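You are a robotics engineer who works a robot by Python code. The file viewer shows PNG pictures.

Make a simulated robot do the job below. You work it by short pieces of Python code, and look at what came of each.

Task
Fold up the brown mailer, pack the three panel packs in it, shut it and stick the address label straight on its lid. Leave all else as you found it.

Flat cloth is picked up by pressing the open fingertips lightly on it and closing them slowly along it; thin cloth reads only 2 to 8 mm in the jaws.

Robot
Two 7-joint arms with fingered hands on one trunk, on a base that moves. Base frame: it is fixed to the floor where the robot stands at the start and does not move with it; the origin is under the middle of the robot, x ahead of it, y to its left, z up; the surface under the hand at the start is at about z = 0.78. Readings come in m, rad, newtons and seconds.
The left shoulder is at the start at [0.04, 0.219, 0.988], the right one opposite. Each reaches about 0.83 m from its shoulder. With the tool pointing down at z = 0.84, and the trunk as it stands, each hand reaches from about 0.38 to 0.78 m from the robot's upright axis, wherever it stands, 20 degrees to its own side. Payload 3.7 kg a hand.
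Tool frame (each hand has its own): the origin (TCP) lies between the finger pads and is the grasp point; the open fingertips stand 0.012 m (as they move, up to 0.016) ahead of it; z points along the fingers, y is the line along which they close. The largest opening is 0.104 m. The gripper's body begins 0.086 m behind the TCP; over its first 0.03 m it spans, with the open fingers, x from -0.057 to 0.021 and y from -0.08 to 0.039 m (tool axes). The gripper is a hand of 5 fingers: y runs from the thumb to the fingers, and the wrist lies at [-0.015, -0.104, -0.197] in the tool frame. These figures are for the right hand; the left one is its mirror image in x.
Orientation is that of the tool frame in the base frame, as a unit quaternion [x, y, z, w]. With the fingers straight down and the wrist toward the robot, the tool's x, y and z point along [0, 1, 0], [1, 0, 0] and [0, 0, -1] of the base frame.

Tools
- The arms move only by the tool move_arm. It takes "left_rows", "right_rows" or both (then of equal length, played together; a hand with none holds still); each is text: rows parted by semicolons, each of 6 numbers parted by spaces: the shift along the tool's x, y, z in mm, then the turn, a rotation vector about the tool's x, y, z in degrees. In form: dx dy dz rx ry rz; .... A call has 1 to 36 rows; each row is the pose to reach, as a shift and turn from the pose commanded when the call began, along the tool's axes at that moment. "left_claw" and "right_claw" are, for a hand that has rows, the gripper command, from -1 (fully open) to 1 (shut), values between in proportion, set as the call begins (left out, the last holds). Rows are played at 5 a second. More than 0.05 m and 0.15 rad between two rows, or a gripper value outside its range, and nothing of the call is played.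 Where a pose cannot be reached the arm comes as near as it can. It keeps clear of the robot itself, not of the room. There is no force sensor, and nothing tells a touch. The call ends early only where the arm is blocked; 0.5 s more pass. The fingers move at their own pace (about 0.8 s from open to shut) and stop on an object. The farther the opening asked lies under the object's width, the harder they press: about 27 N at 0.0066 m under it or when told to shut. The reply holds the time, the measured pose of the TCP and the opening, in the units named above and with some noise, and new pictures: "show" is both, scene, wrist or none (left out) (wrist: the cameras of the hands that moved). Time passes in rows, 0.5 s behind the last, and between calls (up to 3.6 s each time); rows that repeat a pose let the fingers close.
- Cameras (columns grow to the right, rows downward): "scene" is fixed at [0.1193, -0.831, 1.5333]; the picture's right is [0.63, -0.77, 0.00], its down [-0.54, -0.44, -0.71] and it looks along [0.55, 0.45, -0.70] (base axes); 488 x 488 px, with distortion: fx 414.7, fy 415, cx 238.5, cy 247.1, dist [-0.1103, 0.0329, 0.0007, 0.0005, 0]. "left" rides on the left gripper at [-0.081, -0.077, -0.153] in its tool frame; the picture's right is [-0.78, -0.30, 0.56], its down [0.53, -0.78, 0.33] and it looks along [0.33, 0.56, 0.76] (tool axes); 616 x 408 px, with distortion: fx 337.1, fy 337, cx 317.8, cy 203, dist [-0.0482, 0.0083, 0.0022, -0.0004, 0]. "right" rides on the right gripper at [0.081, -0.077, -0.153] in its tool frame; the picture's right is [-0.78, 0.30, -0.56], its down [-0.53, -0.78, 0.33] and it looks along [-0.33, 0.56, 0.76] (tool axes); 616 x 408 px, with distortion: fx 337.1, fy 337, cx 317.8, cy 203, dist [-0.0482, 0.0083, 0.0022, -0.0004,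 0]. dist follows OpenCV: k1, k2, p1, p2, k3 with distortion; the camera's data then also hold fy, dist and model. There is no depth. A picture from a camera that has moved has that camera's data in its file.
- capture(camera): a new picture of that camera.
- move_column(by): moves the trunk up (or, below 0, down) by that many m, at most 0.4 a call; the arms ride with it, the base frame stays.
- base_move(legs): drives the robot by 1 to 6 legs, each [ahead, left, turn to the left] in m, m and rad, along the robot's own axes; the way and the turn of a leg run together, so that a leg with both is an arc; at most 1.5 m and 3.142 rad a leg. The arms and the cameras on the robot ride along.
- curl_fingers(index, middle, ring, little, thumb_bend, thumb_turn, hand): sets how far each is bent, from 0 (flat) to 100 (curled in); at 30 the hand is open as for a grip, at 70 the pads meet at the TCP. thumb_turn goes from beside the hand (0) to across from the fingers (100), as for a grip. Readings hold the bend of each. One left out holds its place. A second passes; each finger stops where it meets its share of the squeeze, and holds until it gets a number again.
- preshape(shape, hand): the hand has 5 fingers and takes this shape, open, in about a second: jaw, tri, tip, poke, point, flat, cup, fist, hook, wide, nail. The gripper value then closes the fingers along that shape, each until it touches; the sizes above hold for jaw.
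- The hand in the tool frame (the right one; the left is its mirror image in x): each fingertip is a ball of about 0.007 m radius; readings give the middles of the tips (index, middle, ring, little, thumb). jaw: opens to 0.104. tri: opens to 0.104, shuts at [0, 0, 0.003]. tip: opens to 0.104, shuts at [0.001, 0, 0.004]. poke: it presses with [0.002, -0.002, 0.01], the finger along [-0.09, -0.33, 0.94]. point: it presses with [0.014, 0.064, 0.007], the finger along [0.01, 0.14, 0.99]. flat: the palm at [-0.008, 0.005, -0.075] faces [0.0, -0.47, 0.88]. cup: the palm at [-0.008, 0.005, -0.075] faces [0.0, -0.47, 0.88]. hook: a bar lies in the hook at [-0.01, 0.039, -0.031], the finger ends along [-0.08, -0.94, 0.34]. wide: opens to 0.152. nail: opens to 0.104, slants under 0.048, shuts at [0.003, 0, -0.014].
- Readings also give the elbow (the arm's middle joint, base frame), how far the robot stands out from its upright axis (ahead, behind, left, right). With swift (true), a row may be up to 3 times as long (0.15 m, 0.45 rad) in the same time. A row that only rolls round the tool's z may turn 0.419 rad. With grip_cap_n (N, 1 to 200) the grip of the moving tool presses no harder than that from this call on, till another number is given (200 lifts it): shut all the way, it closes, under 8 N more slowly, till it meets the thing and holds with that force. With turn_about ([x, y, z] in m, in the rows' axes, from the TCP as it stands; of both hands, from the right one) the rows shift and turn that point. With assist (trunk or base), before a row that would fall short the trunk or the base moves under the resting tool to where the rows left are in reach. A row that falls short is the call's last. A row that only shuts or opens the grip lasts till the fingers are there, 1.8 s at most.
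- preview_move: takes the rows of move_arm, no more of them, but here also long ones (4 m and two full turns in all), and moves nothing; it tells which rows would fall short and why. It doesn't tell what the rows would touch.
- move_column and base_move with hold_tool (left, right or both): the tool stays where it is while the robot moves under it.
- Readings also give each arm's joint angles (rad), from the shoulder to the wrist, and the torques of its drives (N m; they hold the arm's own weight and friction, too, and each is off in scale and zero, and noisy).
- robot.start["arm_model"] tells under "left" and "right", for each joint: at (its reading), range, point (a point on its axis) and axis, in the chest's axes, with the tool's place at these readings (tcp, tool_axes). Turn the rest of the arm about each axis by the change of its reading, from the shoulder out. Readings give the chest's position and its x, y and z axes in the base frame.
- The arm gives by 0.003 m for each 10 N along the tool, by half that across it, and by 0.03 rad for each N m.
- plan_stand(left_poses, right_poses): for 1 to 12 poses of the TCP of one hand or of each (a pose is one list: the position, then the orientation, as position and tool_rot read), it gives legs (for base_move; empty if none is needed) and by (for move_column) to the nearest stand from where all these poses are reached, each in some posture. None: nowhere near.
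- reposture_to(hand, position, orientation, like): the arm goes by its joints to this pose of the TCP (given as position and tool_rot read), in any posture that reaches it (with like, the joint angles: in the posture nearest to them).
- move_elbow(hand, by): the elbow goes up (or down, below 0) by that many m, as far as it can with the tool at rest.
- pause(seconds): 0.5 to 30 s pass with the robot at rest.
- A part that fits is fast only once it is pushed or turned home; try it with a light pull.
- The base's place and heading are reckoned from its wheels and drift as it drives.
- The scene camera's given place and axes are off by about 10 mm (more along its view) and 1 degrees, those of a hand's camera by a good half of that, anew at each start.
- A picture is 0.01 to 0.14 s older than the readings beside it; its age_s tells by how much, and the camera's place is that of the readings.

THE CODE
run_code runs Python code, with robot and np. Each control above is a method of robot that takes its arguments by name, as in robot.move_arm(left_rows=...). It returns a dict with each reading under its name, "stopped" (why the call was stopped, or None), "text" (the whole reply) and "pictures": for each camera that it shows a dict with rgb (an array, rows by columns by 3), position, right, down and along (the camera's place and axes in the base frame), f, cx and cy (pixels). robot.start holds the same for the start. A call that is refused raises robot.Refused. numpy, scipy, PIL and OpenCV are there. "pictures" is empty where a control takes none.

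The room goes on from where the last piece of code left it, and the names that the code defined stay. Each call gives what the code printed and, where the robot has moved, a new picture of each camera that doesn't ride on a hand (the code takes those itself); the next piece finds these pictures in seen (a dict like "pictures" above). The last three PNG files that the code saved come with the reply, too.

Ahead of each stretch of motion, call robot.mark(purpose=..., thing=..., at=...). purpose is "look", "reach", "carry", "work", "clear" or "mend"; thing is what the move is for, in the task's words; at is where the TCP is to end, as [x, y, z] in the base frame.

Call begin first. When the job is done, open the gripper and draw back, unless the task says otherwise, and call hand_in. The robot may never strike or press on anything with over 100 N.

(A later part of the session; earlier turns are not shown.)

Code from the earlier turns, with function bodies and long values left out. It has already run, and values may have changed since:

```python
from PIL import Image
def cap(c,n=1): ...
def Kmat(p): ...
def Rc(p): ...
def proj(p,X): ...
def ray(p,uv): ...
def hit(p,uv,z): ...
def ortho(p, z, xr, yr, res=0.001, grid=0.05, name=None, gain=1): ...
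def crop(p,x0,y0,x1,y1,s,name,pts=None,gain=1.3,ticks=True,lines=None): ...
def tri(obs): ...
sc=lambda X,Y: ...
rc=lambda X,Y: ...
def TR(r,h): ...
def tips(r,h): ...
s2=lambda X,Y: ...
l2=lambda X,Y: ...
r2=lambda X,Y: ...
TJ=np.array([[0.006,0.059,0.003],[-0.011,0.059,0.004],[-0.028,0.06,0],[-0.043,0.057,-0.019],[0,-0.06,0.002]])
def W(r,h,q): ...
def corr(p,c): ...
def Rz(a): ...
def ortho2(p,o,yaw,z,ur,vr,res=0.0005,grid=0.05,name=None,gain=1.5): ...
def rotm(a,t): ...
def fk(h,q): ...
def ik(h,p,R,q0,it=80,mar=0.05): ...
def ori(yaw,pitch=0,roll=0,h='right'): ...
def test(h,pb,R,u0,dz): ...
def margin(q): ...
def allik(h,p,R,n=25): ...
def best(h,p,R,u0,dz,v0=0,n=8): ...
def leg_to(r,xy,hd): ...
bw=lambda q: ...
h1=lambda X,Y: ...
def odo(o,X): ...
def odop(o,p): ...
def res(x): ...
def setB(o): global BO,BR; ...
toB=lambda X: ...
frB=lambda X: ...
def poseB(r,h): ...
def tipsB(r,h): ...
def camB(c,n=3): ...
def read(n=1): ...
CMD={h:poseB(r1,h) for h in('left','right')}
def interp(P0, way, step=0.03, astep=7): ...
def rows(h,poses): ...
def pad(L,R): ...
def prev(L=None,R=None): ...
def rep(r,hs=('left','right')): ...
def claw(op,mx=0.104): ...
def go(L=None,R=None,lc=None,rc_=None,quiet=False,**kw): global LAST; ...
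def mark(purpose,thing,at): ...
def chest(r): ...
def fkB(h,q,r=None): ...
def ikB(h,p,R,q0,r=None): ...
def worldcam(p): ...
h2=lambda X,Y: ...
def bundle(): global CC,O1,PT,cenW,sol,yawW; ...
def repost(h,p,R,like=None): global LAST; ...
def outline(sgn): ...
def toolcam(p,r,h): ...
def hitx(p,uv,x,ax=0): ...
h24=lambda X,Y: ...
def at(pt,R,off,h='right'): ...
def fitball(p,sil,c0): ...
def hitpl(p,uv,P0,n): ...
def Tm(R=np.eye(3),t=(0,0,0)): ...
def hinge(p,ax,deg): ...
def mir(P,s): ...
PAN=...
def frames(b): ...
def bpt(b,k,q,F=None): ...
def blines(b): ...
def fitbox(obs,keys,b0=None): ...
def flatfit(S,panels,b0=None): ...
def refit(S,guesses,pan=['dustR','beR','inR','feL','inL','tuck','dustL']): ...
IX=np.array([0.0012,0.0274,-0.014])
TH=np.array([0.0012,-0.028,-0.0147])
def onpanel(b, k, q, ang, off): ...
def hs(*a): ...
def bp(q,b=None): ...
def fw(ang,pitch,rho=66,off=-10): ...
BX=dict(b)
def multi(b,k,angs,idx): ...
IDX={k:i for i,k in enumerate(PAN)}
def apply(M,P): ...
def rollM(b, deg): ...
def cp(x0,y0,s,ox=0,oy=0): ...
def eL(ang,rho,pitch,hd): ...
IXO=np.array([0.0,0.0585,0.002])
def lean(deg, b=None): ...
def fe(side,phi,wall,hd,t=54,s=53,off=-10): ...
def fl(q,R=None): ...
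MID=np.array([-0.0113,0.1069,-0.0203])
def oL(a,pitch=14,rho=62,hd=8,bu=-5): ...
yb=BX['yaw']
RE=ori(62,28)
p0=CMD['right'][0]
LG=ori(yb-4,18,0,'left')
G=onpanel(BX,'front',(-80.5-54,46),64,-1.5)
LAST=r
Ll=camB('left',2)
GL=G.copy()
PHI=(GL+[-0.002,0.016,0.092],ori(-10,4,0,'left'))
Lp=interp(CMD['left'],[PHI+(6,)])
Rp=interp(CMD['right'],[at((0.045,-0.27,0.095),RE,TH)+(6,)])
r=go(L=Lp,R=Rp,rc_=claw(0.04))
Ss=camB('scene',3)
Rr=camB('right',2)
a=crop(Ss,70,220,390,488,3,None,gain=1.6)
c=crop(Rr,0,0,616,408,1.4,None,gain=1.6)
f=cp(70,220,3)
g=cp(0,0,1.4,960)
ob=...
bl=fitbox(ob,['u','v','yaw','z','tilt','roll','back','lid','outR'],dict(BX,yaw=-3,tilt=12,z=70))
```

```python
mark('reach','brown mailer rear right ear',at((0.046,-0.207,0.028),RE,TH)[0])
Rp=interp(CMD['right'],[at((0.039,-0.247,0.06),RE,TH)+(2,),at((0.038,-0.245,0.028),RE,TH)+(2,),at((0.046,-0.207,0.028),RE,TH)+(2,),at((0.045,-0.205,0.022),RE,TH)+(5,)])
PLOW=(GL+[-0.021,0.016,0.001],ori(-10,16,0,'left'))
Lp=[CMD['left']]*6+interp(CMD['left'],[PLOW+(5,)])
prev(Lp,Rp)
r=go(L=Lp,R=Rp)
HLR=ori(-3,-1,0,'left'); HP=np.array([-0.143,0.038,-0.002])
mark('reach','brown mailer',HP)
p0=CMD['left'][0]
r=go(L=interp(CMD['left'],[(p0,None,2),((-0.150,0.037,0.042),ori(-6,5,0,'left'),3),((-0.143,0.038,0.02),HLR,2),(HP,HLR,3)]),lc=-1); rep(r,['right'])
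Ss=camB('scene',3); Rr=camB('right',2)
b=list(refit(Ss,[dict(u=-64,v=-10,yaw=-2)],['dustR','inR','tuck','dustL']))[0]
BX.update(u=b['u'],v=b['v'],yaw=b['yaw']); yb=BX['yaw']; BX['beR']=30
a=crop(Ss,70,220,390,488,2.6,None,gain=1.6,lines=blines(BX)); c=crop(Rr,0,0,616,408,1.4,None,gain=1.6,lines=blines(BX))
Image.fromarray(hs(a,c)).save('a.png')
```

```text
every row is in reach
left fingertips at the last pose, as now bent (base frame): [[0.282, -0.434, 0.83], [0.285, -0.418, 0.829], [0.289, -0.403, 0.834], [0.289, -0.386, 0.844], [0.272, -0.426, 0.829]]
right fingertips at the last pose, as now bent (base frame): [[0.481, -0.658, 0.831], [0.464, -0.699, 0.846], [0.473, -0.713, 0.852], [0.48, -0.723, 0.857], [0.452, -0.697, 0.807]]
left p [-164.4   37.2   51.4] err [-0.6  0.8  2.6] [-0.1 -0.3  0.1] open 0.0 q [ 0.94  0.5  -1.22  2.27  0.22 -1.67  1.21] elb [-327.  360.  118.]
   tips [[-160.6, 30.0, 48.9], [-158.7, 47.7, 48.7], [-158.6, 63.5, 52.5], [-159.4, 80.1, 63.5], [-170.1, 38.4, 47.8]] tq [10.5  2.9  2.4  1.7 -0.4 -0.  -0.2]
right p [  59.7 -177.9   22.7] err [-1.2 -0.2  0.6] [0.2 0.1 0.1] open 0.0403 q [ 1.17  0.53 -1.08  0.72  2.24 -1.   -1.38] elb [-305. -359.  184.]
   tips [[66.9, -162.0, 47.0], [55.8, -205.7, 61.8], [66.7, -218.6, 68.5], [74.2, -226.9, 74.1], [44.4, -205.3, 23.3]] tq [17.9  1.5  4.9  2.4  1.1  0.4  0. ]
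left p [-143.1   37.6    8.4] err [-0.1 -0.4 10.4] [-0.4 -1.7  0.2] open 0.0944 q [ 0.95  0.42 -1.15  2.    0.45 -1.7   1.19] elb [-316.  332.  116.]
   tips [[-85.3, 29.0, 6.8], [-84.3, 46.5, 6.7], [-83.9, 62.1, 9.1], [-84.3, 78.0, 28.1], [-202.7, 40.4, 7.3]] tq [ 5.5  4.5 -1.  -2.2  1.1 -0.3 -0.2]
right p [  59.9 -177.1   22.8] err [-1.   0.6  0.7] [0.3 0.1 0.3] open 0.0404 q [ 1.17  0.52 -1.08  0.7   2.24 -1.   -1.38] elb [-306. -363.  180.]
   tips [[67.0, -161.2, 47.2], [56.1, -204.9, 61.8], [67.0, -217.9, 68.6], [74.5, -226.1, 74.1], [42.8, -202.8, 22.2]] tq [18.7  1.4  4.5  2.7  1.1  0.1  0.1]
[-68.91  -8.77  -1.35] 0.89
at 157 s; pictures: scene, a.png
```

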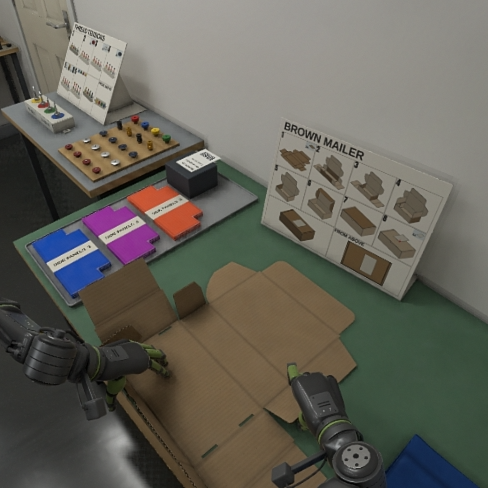

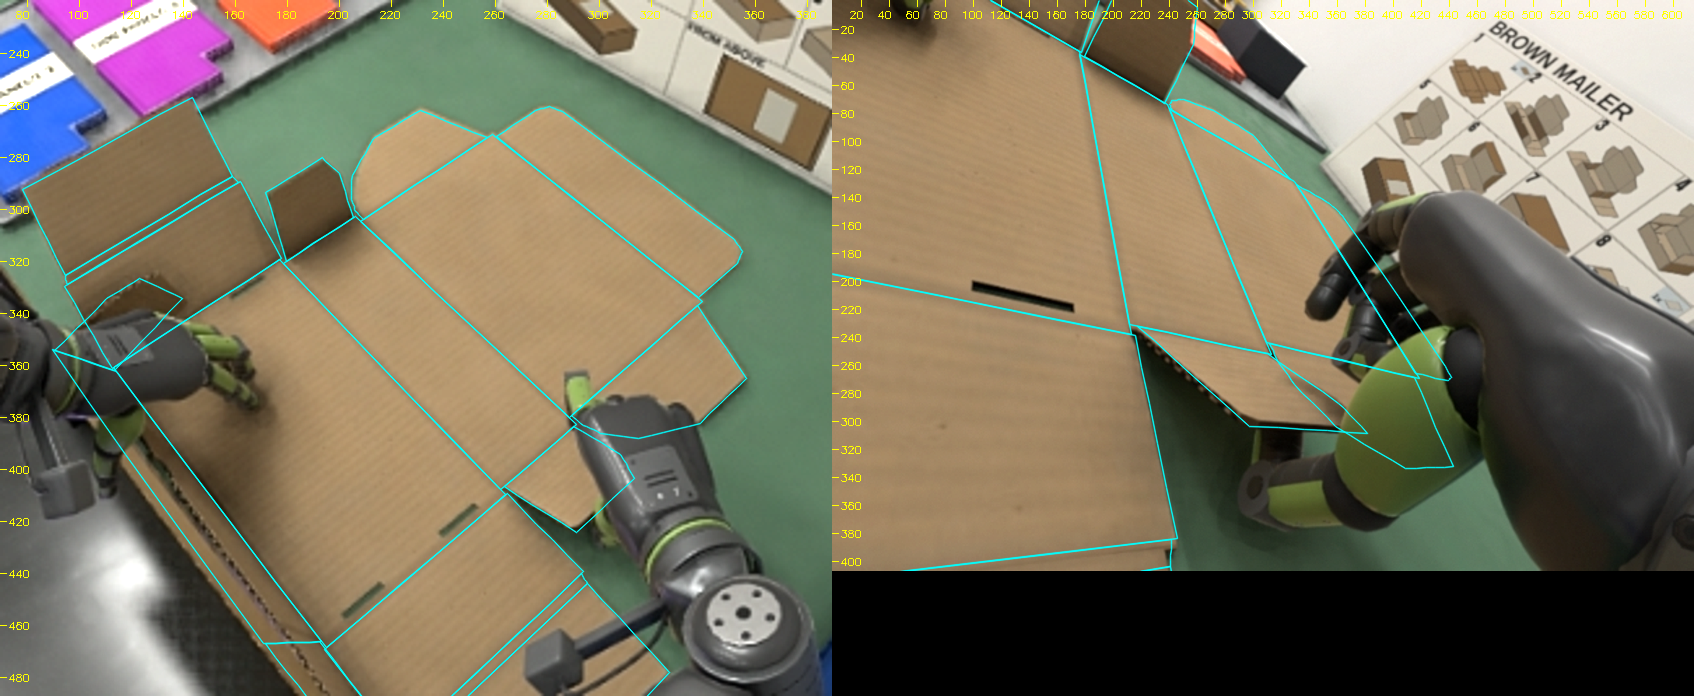

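```python
def eR(ang,rho,pitch,hd): return at(onpanel(BX,'beR',(115,-134-rho),ang,-10),ori(hd,pitch),TH)
Rp=interp(CMD['right'],[eR(a,max(60,66-(a-30)/20),max(15,28-(a-30)/7),62-(a-30)/30)+(1,) for a in (40,54,68,83,98,113,128,142,155,166,173)])
prev(R=Rp); mark('work','brown mailer rear right ear',Rp[-1][0])
r=go(R=Rp); print(r['right_fingertips'][4])
```

```text
every row is in reach
right fingertips at the last pose, as now bent (base frame): [[0.503, -0.54, 0.815], [0.485, -0.576, 0.839], [0.494, -0.59, 0.846], [0.501, -0.599, 0.852], [0.465, -0.578, 0.803]]
right p [ 62.  -62.4  11.4] err [ 0.1 -0.5  1.2] [0.1 0.  0.1] open 0.0404 q [ 1.31  0.37 -1.39  0.85  1.96 -0.74 -0.84] elb [-275. -311.  206.]
   tips [[73.2, -42.8, 31.2], [60.9, -81.6, 55.5], [71.6, -94.0, 63.5], [79.1, -101.7, 69.8], [43.7, -87.8, 19.8]] tq [18.1 -0.3  5.   1.   0.5  0.6  0. ]
[0.0017, -0.028, -0.0162]
at 163 s; pictures: scene
```

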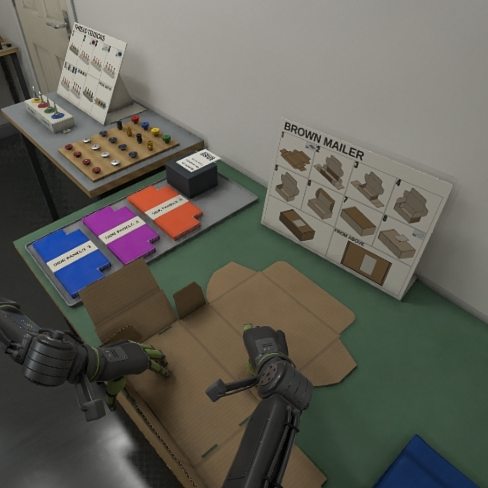

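```python
def fe(side,phi,wall,hd,t=54,s=53,off=-10,pitch=-12,ln=12):
    h='left' if side=='L' else 'right'; sg=1 if side=='L' else -1
    bb=dict(BX,front=wall); bb['fe'+side]=phi
    return at(bpt(bb,'fe'+side,(-80.5-s,sg*(134+t),off))[0],lean(ln)@ori(BX['yaw']+hd,pitch,0,h),IXO,h)
P1=fe('R',-14,70,82)
Rp=interp(CMD['right'],[eR(a,62,15,58)+(1,) for a in (150,128,106,86,70)]+[at(bp((105,-190,108)),ori(65,8),TH)+(2,)])
mark('clear','brown mailer rear right ear',Rp[-1][0])
r=go(R=Rp,quiet=True)
mark('reach','brown mailer front right ear',P1[0])
Rp=interp(CMD['right'],[(P1[0]+[0.0,0,0.06],P1[1],7),P1+(3,)]); prev(R=Rp)
r=go(R=Rp,rc_=-1)
Ss=camB('scene',3); Rr=camB('right',2)
BX.update(beR=82,front=70)
a=crop(Ss,140,330,330,488,4,None,gain=1.6,lines=blines(BX)); c=crop(Rr,0,0,616,408,1.4,None,gain=1.6,lines=[blines(BX)[IDX[k]] for k in('front','feR','beR')])
Image.fromarray(hs(a,c)).save('a.png')
```

```text
every row is in reach
right fingertips at the last pose, as now bent (base frame): [[0.205, -0.675, 0.847], [0.199, -0.699, 0.886], [0.212, -0.705, 0.898], [0.221, -0.707, 0.907], [0.186, -0.725, 0.857]]
right p [-205.6 -246.    54.1] err [-0.4 -0.2 -0. ] [-0.   0.1  0.1] open 0.0989 q [ 1.47  1.26 -1.52  2.11  1.62 -1.05 -0.65] elb [-457. -510.  276.]
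   tips [[-192.9, -190.9, 42.1], [-205.5, -242.3, 102.1], [-192.3, -245.3, 114.4], [-183.5, -246.2, 123.1], [-216.6, -302.5, 62.0]] tq [ 9.1 -0.1  5.6  0.1  0.1  0.7  0.1]
at 168 s; pictures: scene, a.png
```

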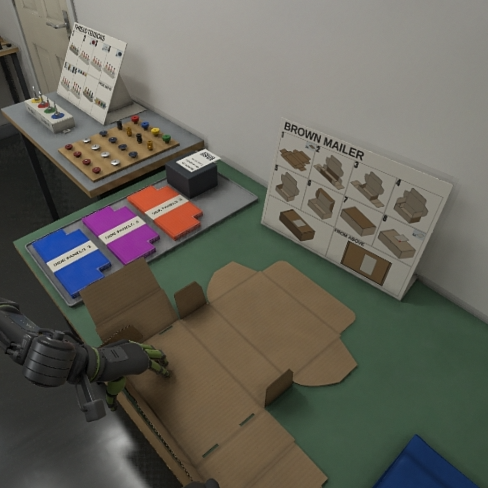

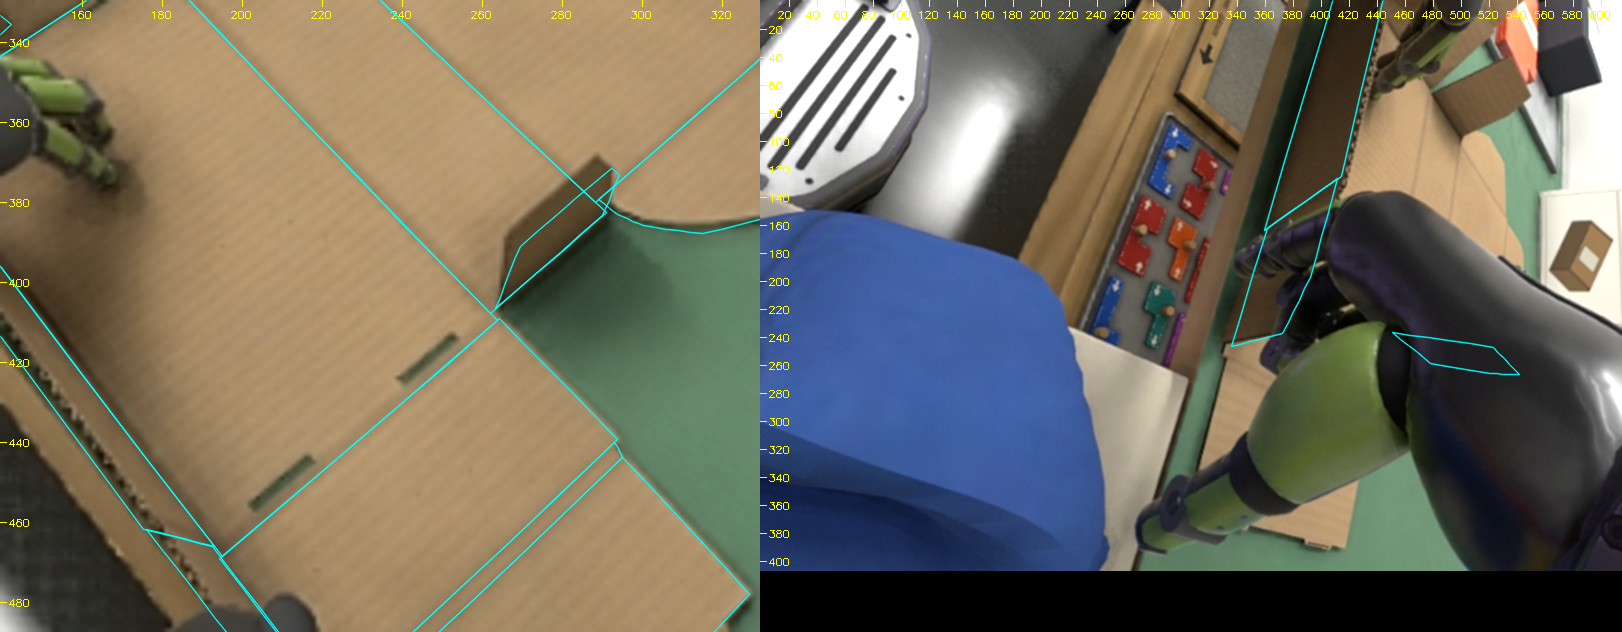

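```python
import inspect
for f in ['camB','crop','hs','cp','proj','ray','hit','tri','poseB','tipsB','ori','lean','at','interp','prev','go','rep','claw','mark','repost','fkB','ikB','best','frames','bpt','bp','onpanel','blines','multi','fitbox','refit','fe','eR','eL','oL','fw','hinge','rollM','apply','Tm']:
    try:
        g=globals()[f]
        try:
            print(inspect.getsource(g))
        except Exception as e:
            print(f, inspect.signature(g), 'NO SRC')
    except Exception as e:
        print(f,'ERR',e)
print(BX); print(PAN); print(IDX)
print(CMD)
print(TH,IX,IXO,MID,TJ)
```

```text
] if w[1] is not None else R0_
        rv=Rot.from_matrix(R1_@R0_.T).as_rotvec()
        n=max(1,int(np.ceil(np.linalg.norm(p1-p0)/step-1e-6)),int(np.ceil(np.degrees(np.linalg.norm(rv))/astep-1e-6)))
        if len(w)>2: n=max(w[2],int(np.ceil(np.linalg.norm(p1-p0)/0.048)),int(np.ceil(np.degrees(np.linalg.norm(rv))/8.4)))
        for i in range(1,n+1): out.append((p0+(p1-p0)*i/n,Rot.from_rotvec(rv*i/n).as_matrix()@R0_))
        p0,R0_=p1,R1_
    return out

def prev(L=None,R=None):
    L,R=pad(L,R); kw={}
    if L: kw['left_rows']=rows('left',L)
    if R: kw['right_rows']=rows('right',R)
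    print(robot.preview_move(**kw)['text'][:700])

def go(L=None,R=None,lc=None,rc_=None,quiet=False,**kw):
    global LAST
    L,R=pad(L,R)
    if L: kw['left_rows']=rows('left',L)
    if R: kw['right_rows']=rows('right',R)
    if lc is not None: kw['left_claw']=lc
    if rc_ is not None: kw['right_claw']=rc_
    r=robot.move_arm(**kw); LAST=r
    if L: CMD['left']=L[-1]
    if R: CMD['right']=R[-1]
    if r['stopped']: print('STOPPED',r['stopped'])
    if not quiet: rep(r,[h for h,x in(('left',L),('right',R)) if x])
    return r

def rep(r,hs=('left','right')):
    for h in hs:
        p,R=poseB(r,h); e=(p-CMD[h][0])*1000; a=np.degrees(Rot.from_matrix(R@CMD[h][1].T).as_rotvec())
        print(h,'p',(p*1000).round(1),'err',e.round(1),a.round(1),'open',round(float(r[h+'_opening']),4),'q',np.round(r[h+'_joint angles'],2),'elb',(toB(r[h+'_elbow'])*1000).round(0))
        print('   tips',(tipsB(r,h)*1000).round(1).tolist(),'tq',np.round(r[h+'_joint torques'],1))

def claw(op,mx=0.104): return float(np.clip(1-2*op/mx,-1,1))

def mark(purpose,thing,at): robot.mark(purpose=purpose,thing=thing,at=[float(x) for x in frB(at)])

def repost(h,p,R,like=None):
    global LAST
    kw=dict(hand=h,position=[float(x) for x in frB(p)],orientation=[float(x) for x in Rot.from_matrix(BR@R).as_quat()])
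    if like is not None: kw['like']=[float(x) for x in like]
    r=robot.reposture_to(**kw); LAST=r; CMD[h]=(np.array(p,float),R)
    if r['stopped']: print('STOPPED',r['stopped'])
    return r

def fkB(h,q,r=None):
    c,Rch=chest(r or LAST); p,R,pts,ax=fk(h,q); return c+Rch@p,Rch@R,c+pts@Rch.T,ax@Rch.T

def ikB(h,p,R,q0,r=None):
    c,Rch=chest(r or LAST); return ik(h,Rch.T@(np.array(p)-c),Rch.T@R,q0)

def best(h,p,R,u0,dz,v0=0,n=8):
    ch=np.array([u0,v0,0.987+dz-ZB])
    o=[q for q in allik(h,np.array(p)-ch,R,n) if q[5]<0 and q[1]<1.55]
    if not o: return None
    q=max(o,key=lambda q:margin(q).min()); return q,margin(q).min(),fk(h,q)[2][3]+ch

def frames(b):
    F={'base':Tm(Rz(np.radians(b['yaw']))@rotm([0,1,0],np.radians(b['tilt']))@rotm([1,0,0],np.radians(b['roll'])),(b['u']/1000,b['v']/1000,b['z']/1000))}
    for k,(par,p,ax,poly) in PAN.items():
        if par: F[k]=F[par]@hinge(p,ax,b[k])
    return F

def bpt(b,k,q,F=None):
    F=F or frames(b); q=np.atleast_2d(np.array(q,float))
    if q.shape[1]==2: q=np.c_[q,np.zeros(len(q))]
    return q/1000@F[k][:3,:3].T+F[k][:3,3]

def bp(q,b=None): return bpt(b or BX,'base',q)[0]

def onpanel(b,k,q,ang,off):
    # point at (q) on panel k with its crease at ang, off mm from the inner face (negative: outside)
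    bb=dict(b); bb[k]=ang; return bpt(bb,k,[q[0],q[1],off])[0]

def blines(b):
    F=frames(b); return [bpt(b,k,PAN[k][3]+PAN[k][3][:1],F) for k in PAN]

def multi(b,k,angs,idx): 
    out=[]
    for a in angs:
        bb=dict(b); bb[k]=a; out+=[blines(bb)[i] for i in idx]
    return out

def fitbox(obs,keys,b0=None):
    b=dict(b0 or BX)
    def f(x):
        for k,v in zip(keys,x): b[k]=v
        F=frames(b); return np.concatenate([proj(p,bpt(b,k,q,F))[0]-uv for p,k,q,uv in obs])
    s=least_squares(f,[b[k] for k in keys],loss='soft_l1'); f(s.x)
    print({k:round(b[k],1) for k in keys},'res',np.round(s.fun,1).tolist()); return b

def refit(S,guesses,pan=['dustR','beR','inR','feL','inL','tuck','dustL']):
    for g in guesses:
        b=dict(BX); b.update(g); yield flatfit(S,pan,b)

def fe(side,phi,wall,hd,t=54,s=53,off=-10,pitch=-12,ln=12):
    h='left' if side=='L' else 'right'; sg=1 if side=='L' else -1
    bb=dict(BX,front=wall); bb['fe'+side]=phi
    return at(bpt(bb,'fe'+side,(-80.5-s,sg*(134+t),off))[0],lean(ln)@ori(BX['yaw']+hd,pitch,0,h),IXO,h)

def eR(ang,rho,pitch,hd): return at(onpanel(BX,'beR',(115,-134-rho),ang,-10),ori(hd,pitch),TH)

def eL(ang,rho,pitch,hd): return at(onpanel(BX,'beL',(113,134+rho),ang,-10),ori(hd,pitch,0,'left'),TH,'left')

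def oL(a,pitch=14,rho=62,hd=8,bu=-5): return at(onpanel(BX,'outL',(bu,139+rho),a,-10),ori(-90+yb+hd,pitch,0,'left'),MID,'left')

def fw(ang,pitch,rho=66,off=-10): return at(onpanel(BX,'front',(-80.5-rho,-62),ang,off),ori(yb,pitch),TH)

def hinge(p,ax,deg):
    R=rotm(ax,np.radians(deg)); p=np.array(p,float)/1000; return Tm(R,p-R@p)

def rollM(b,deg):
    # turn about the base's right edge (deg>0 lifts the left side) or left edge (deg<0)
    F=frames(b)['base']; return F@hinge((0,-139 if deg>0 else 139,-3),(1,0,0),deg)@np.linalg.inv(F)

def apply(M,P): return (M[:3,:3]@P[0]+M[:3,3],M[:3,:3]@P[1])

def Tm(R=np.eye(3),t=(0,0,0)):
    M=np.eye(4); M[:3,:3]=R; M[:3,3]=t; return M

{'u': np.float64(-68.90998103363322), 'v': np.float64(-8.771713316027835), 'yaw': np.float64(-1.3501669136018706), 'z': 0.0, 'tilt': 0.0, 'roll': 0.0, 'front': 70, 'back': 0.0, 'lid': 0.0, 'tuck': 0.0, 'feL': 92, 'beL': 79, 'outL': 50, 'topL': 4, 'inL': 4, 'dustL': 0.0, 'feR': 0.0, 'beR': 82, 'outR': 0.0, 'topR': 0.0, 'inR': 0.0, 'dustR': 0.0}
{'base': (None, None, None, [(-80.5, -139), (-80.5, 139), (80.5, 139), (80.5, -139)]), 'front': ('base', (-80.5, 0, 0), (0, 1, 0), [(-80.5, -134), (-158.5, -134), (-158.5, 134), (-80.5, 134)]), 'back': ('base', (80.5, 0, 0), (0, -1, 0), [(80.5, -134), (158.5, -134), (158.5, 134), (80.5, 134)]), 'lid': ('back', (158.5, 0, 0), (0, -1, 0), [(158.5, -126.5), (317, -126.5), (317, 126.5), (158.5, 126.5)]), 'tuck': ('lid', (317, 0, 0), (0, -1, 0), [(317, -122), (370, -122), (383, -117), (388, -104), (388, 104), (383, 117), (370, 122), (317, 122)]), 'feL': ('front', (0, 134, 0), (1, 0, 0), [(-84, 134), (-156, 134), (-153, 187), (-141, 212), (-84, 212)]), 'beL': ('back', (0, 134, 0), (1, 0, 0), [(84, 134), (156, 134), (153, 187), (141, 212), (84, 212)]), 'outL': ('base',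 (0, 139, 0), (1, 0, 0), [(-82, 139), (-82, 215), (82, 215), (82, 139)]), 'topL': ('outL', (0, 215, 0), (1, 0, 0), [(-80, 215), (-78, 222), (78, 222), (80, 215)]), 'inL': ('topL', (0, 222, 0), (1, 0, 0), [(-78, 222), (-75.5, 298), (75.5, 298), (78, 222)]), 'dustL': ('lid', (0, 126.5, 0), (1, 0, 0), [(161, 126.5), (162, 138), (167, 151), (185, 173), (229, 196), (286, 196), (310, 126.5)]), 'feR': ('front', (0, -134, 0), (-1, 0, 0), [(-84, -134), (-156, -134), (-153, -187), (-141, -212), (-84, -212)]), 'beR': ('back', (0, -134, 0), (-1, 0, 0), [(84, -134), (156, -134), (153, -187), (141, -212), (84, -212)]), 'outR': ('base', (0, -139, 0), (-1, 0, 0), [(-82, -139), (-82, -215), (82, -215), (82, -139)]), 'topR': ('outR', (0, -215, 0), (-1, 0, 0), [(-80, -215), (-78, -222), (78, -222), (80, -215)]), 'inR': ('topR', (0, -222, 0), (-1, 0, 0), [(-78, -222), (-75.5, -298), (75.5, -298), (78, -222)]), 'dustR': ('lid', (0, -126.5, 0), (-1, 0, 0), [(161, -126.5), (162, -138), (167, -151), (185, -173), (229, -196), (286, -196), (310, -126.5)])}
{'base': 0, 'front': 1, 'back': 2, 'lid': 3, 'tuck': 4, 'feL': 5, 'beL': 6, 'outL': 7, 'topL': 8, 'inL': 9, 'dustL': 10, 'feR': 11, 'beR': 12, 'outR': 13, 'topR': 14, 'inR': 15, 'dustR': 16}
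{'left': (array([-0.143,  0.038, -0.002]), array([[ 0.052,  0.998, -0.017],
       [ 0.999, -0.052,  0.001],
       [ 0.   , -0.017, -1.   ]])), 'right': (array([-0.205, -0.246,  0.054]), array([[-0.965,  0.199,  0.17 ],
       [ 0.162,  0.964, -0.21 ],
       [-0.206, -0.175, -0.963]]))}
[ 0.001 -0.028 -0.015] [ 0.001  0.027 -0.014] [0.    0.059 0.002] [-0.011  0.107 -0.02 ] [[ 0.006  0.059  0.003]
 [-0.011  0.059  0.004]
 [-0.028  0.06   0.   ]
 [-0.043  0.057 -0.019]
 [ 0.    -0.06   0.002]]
at 168 s; pictures: none, as the robot has not moved
```

```python
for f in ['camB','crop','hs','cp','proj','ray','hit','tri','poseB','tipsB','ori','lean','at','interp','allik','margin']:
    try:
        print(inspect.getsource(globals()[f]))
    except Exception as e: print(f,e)
S=camB('scene','S168'); PL=camB('left','L168'); PR=camB('right','R168')
```

```text
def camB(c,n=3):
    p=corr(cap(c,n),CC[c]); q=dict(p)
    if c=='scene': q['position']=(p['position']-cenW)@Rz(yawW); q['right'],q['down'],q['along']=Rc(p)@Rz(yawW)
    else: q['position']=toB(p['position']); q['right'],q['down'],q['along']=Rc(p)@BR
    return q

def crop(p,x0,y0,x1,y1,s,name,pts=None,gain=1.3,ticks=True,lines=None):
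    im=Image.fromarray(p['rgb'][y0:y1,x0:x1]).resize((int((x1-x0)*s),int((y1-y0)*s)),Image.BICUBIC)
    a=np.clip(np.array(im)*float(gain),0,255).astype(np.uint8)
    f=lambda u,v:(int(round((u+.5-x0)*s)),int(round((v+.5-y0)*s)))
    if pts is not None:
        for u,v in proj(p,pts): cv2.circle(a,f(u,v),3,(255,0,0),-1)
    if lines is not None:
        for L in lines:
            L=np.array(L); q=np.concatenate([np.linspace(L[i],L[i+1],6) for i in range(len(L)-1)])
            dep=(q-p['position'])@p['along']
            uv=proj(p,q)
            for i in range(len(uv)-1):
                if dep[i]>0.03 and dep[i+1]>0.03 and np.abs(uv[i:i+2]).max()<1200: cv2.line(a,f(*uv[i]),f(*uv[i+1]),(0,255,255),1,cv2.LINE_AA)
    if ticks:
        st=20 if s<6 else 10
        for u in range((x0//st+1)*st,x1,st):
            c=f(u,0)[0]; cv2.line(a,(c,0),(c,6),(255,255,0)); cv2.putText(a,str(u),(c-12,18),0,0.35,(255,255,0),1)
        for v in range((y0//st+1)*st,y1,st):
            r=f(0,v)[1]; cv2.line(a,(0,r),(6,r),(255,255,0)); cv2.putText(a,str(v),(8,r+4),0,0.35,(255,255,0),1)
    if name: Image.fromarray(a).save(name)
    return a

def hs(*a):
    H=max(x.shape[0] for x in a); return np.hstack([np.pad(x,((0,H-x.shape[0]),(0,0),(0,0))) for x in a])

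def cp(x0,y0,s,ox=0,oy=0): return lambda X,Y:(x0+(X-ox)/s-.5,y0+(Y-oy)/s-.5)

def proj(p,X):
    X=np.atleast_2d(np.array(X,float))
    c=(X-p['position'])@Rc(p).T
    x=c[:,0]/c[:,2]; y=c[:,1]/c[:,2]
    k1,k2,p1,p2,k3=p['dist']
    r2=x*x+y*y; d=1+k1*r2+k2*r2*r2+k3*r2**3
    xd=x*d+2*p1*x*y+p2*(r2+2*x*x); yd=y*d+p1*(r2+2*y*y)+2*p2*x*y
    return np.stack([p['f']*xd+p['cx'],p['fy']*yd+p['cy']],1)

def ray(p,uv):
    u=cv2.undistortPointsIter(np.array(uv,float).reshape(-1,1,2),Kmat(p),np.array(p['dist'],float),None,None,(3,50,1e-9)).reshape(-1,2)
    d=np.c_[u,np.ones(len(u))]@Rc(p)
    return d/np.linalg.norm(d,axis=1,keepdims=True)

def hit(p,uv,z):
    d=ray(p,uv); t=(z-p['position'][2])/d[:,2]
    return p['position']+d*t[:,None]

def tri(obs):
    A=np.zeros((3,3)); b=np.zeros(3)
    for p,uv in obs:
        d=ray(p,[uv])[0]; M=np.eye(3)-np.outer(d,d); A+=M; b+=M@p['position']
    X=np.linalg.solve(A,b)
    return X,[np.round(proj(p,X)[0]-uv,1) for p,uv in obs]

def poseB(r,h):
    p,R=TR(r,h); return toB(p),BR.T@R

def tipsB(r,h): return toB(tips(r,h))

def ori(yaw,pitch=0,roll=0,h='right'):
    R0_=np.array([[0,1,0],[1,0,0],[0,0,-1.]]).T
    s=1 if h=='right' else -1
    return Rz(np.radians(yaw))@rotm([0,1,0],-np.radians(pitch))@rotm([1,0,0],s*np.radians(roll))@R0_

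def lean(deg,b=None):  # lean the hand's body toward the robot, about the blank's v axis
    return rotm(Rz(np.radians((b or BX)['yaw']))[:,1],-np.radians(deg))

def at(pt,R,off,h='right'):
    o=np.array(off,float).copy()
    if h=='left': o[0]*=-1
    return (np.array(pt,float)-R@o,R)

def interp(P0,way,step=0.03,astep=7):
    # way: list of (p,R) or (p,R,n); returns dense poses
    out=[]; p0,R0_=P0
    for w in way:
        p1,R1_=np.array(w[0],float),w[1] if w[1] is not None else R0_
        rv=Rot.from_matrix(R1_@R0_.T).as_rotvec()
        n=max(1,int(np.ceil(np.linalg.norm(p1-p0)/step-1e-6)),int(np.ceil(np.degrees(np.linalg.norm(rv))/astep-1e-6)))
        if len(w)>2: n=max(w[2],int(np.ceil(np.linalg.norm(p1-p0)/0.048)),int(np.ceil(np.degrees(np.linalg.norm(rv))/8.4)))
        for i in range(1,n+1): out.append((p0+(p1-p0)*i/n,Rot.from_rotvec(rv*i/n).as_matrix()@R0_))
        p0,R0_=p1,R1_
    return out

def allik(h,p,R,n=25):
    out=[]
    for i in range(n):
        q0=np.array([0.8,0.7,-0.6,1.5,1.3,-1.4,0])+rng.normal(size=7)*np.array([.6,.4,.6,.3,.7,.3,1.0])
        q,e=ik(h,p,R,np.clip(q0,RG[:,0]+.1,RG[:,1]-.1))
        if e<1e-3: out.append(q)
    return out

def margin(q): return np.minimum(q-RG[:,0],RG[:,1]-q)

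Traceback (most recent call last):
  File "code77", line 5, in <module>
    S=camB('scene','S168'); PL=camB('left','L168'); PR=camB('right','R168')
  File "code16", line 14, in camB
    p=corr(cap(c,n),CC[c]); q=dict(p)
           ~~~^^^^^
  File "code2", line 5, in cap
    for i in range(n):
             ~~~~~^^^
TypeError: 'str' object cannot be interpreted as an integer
at 168 s; pictures: none, as the robot has not moved
```

```python
S=camB('scene'); PL=camB('left'); PR=camB('right')
crop(S,0,0,488,488,2,'a.png',lines=blines(BX))
a=crop(PL,0,0,616,408,1.5,None,lines=blines(BX)); b=crop(PR,0,0,616,408,1.5,None,lines=blines(BX))
Image.fromarray(np.vstack([a,b])).save('b.png')
rep(LAST)
```

```text
left p [-144.2   39.3    7.9] err [-1.2  1.3  9.9] [-0.3 -2.5  0.2] open 0.0919 q [ 0.95  0.42 -1.16  2.    0.43 -1.69  1.2 ] elb [-319.  334.  119.]
   tips [[-86.4, 30.8, 7.0], [-83.9, 48.1, 5.4], [-85.1, 63.9, 9.4], [-85.7, 79.8, 28.4], [-199.6, 41.1, 6.3]] tq [ 5.8  2.9 -0.5 -1.3  1.7 -0.1 -0.2]
right p [-205.6 -246.    54.1] err [-0.4 -0.2 -0. ] [-0.   0.1  0.1] open 0.0989 q [ 1.47  1.26 -1.52  2.11  1.62 -1.05 -0.65] elb [-457. -510.  276.]
   tips [[-192.9, -190.9, 42.1], [-205.5, -242.3, 102.1], [-192.3, -245.3, 114.4], [-183.5, -246.2, 123.1], [-216.6, -302.5, 62.0]] tq [ 9.1 -0.1  5.6  0.1  0.1  0.7  0.1]
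at 171 s; pictures: a.png, b.png
```

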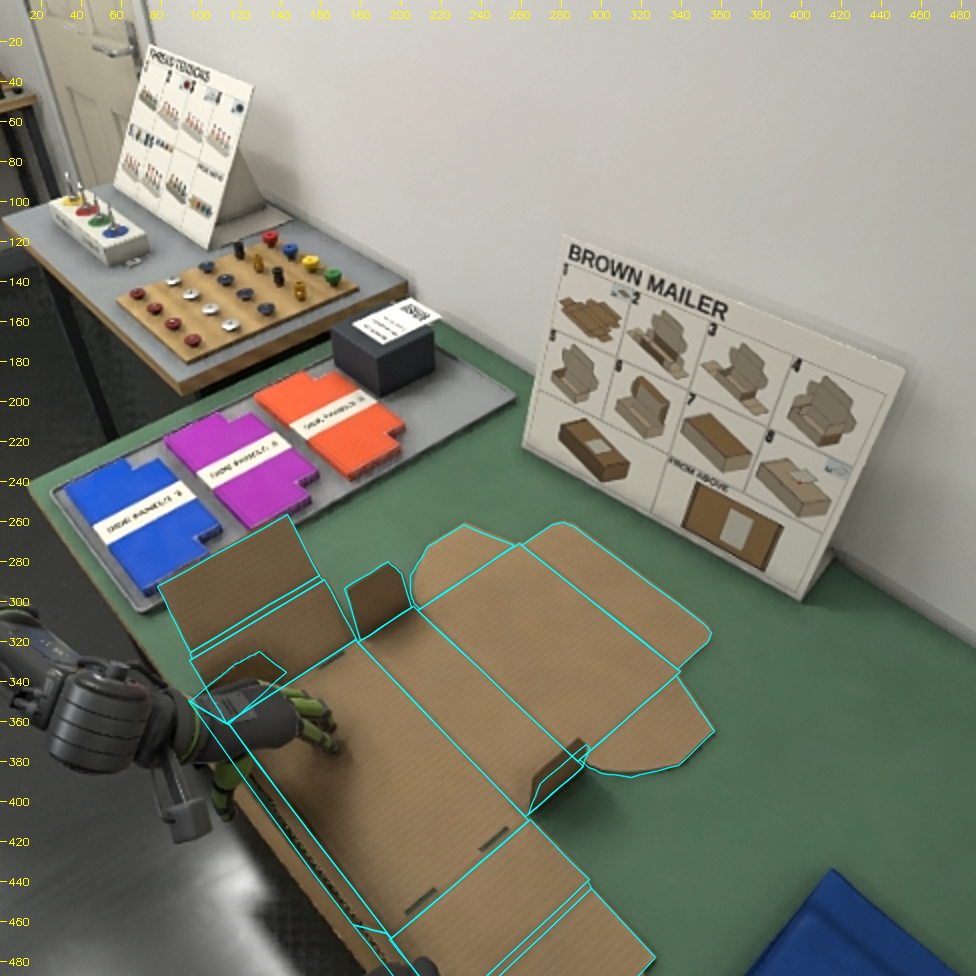

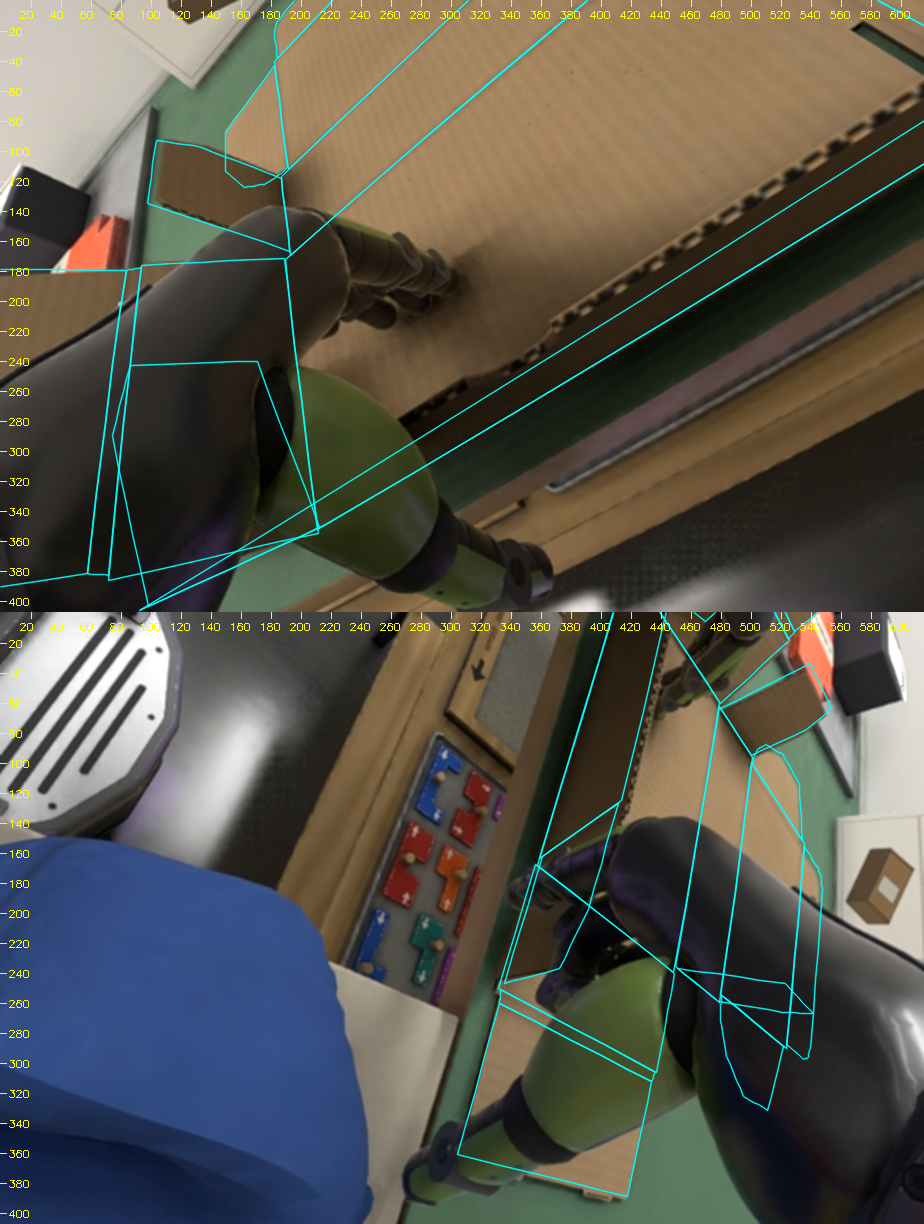

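```python
a=crop(PL,300,0,616,260,2.5,None,lines=multi(BX,'front',[74,80],[1]))
b=crop(PR,300,0,520,280,2.5,None,lines=multi(BX,'front',[74,80],[1,11]))
Image.fromarray(hs(a,b)).save('a.png')
seq=[(5,76,80),(22,76,78),(40,76,75),(58,76,71),(76,75,66),(94,75,60),(112,74,54),(128,74,49),(143,74,45),(155,74,42)]
W=interp(CMD['right'],[fe('R',*s) for s in seq],step=0.03,astep=7)
print(len(W)); prev(R=W)
q=LAST['right_joint angles']
for P in W:
    q,e=ikB('right',P[0],P[1],q); print((P[0]*1000).round(0),np.round(q,2),round(e,4),margin(q).min().round(2))
```

```text
10
every row is in reach
right fingertips at the last pose, as now bent (base frame): [[0.288, -0.566, 0.844], [0.239, -0.598, 0.897], [0.244, -0.612, 0.907], [0.249, -0.621, 0.916], [0.189, -0.627, 0.85]]
[-186. -251.   62.] [ 1.48  1.23 -1.52  2.03  1.64 -1.06 -0.66] 0.0 0.49
[-172. -250.   65.] [ 1.49  1.2  -1.51  1.98  1.64 -1.06 -0.63] 0.0 0.53
[-159. -243.   69.] [ 1.49  1.16 -1.51  1.95  1.62 -1.05 -0.57] 0.0 0.56
[-149. -232.   71.] [ 1.5   1.12 -1.51  1.94  1.58 -1.04 -0.46] 0.0 0.57
[-145. -216.   73.] [ 1.51  1.09 -1.52  1.96  1.51 -1.03 -0.3 ] 0.0 0.55
[-146. -196.   73.] [ 1.51  1.05 -1.53  2.    1.41 -1.02 -0.09] 0.0 0.51
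[-152. -176.   73.] [ 1.52  1.01 -1.54  2.06  1.3  -1.04  0.14] 0.0 0.46
[-160. -158.   70.] [ 1.51  0.98 -1.55  2.11  1.2  -1.07  0.34] 0.0 0.4
[-171. -143.   68.] [ 1.5   0.95 -1.55  2.16  1.11 -1.1   0.51] 0.0 0.35
[-181. -133.   65.] [ 1.49  0.93 -1.55  2.21  1.05 -1.14  0.63] 0.0 0.31
at 173 s; pictures: scene, a.png
```

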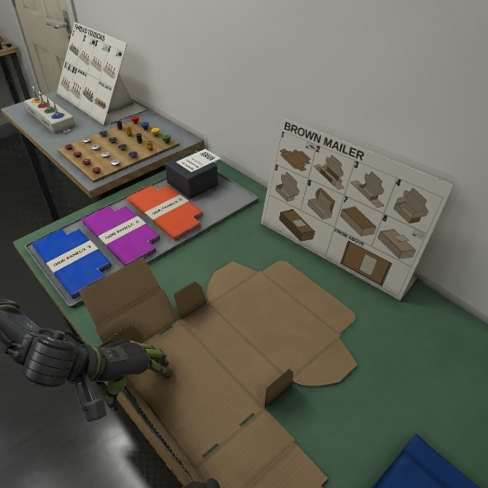

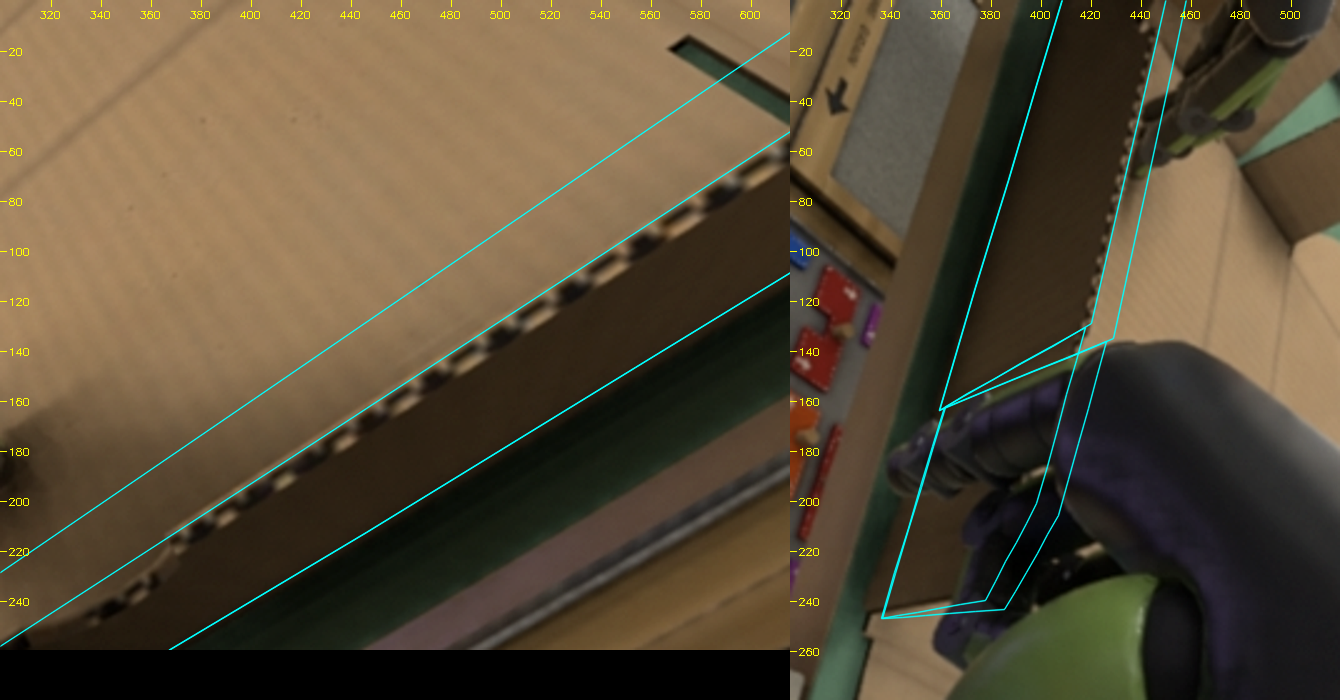

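```python
BX['front']=74
seq=[(5,76,80),(22,77,78),(40,77,75),(58,76,71),(76,75,66),(94,74,60),(112,74,54),(128,73,49),(143,73,45),(154,73,42)]
W=interp(CMD['right'],[fe('R',*s) for s in seq],step=0.03,astep=7)
mark('work','front right ear of the mailer',W[-1][0])
r=go(R=W); rep(r,['left'])
S=camB('scene'); PL=camB('left'); PR=camB('right')
b=dict(BX,feR=154)
crop(S,40,220,380,488,3,'a.png',lines=blines(b))
a=crop(PL,0,0,616,408,1.5,None,lines=blines(b)); b_=crop(PR,0,0,616,408,1.5,None,lines=blines(b))
Image.fromarray(np.vstack([a,b_])).save('b.png')
```

```text
right p [-180.  -135.1   64.6] err [ 0.9 -1.  -0.6] [ 0.4  0.  -0.2] open 0.0908 q [ 1.54  0.93 -1.58  2.22  1.08 -1.13  0.64] elb [-363. -461.  274.]
   tips [[-134.2, -98.0, 59.5], [-180.0, -139.0, 112.6], [-172.3, -151.2, 123.7], [-166.6, -158.7, 131.8], [-224.6, -172.2, 65.1]] tq [11.2 -0.6  5.3  0.6 -0.4  0.7  0.1]
left p [-142.1   39.5    7.5] err [0.9 1.5 9.5] [-0.2 -2.9  0.2] open 0.096 q [ 0.96  0.42 -1.16  2.01  0.44 -1.7   1.2 ] elb [-316.  331.  118.]
   tips [[-84.3, 31.0, 7.0], [-82.2, 47.8, 5.3], [-83.0, 64.0, 9.4], [-83.7, 79.9, 28.5], [-200.7, 41.7, 4.8]] tq [ 4.9  2.7 -0.7 -1.3  2.1 -0.3 -0.2]
at 176 s; pictures: scene, a.png, b.png
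```

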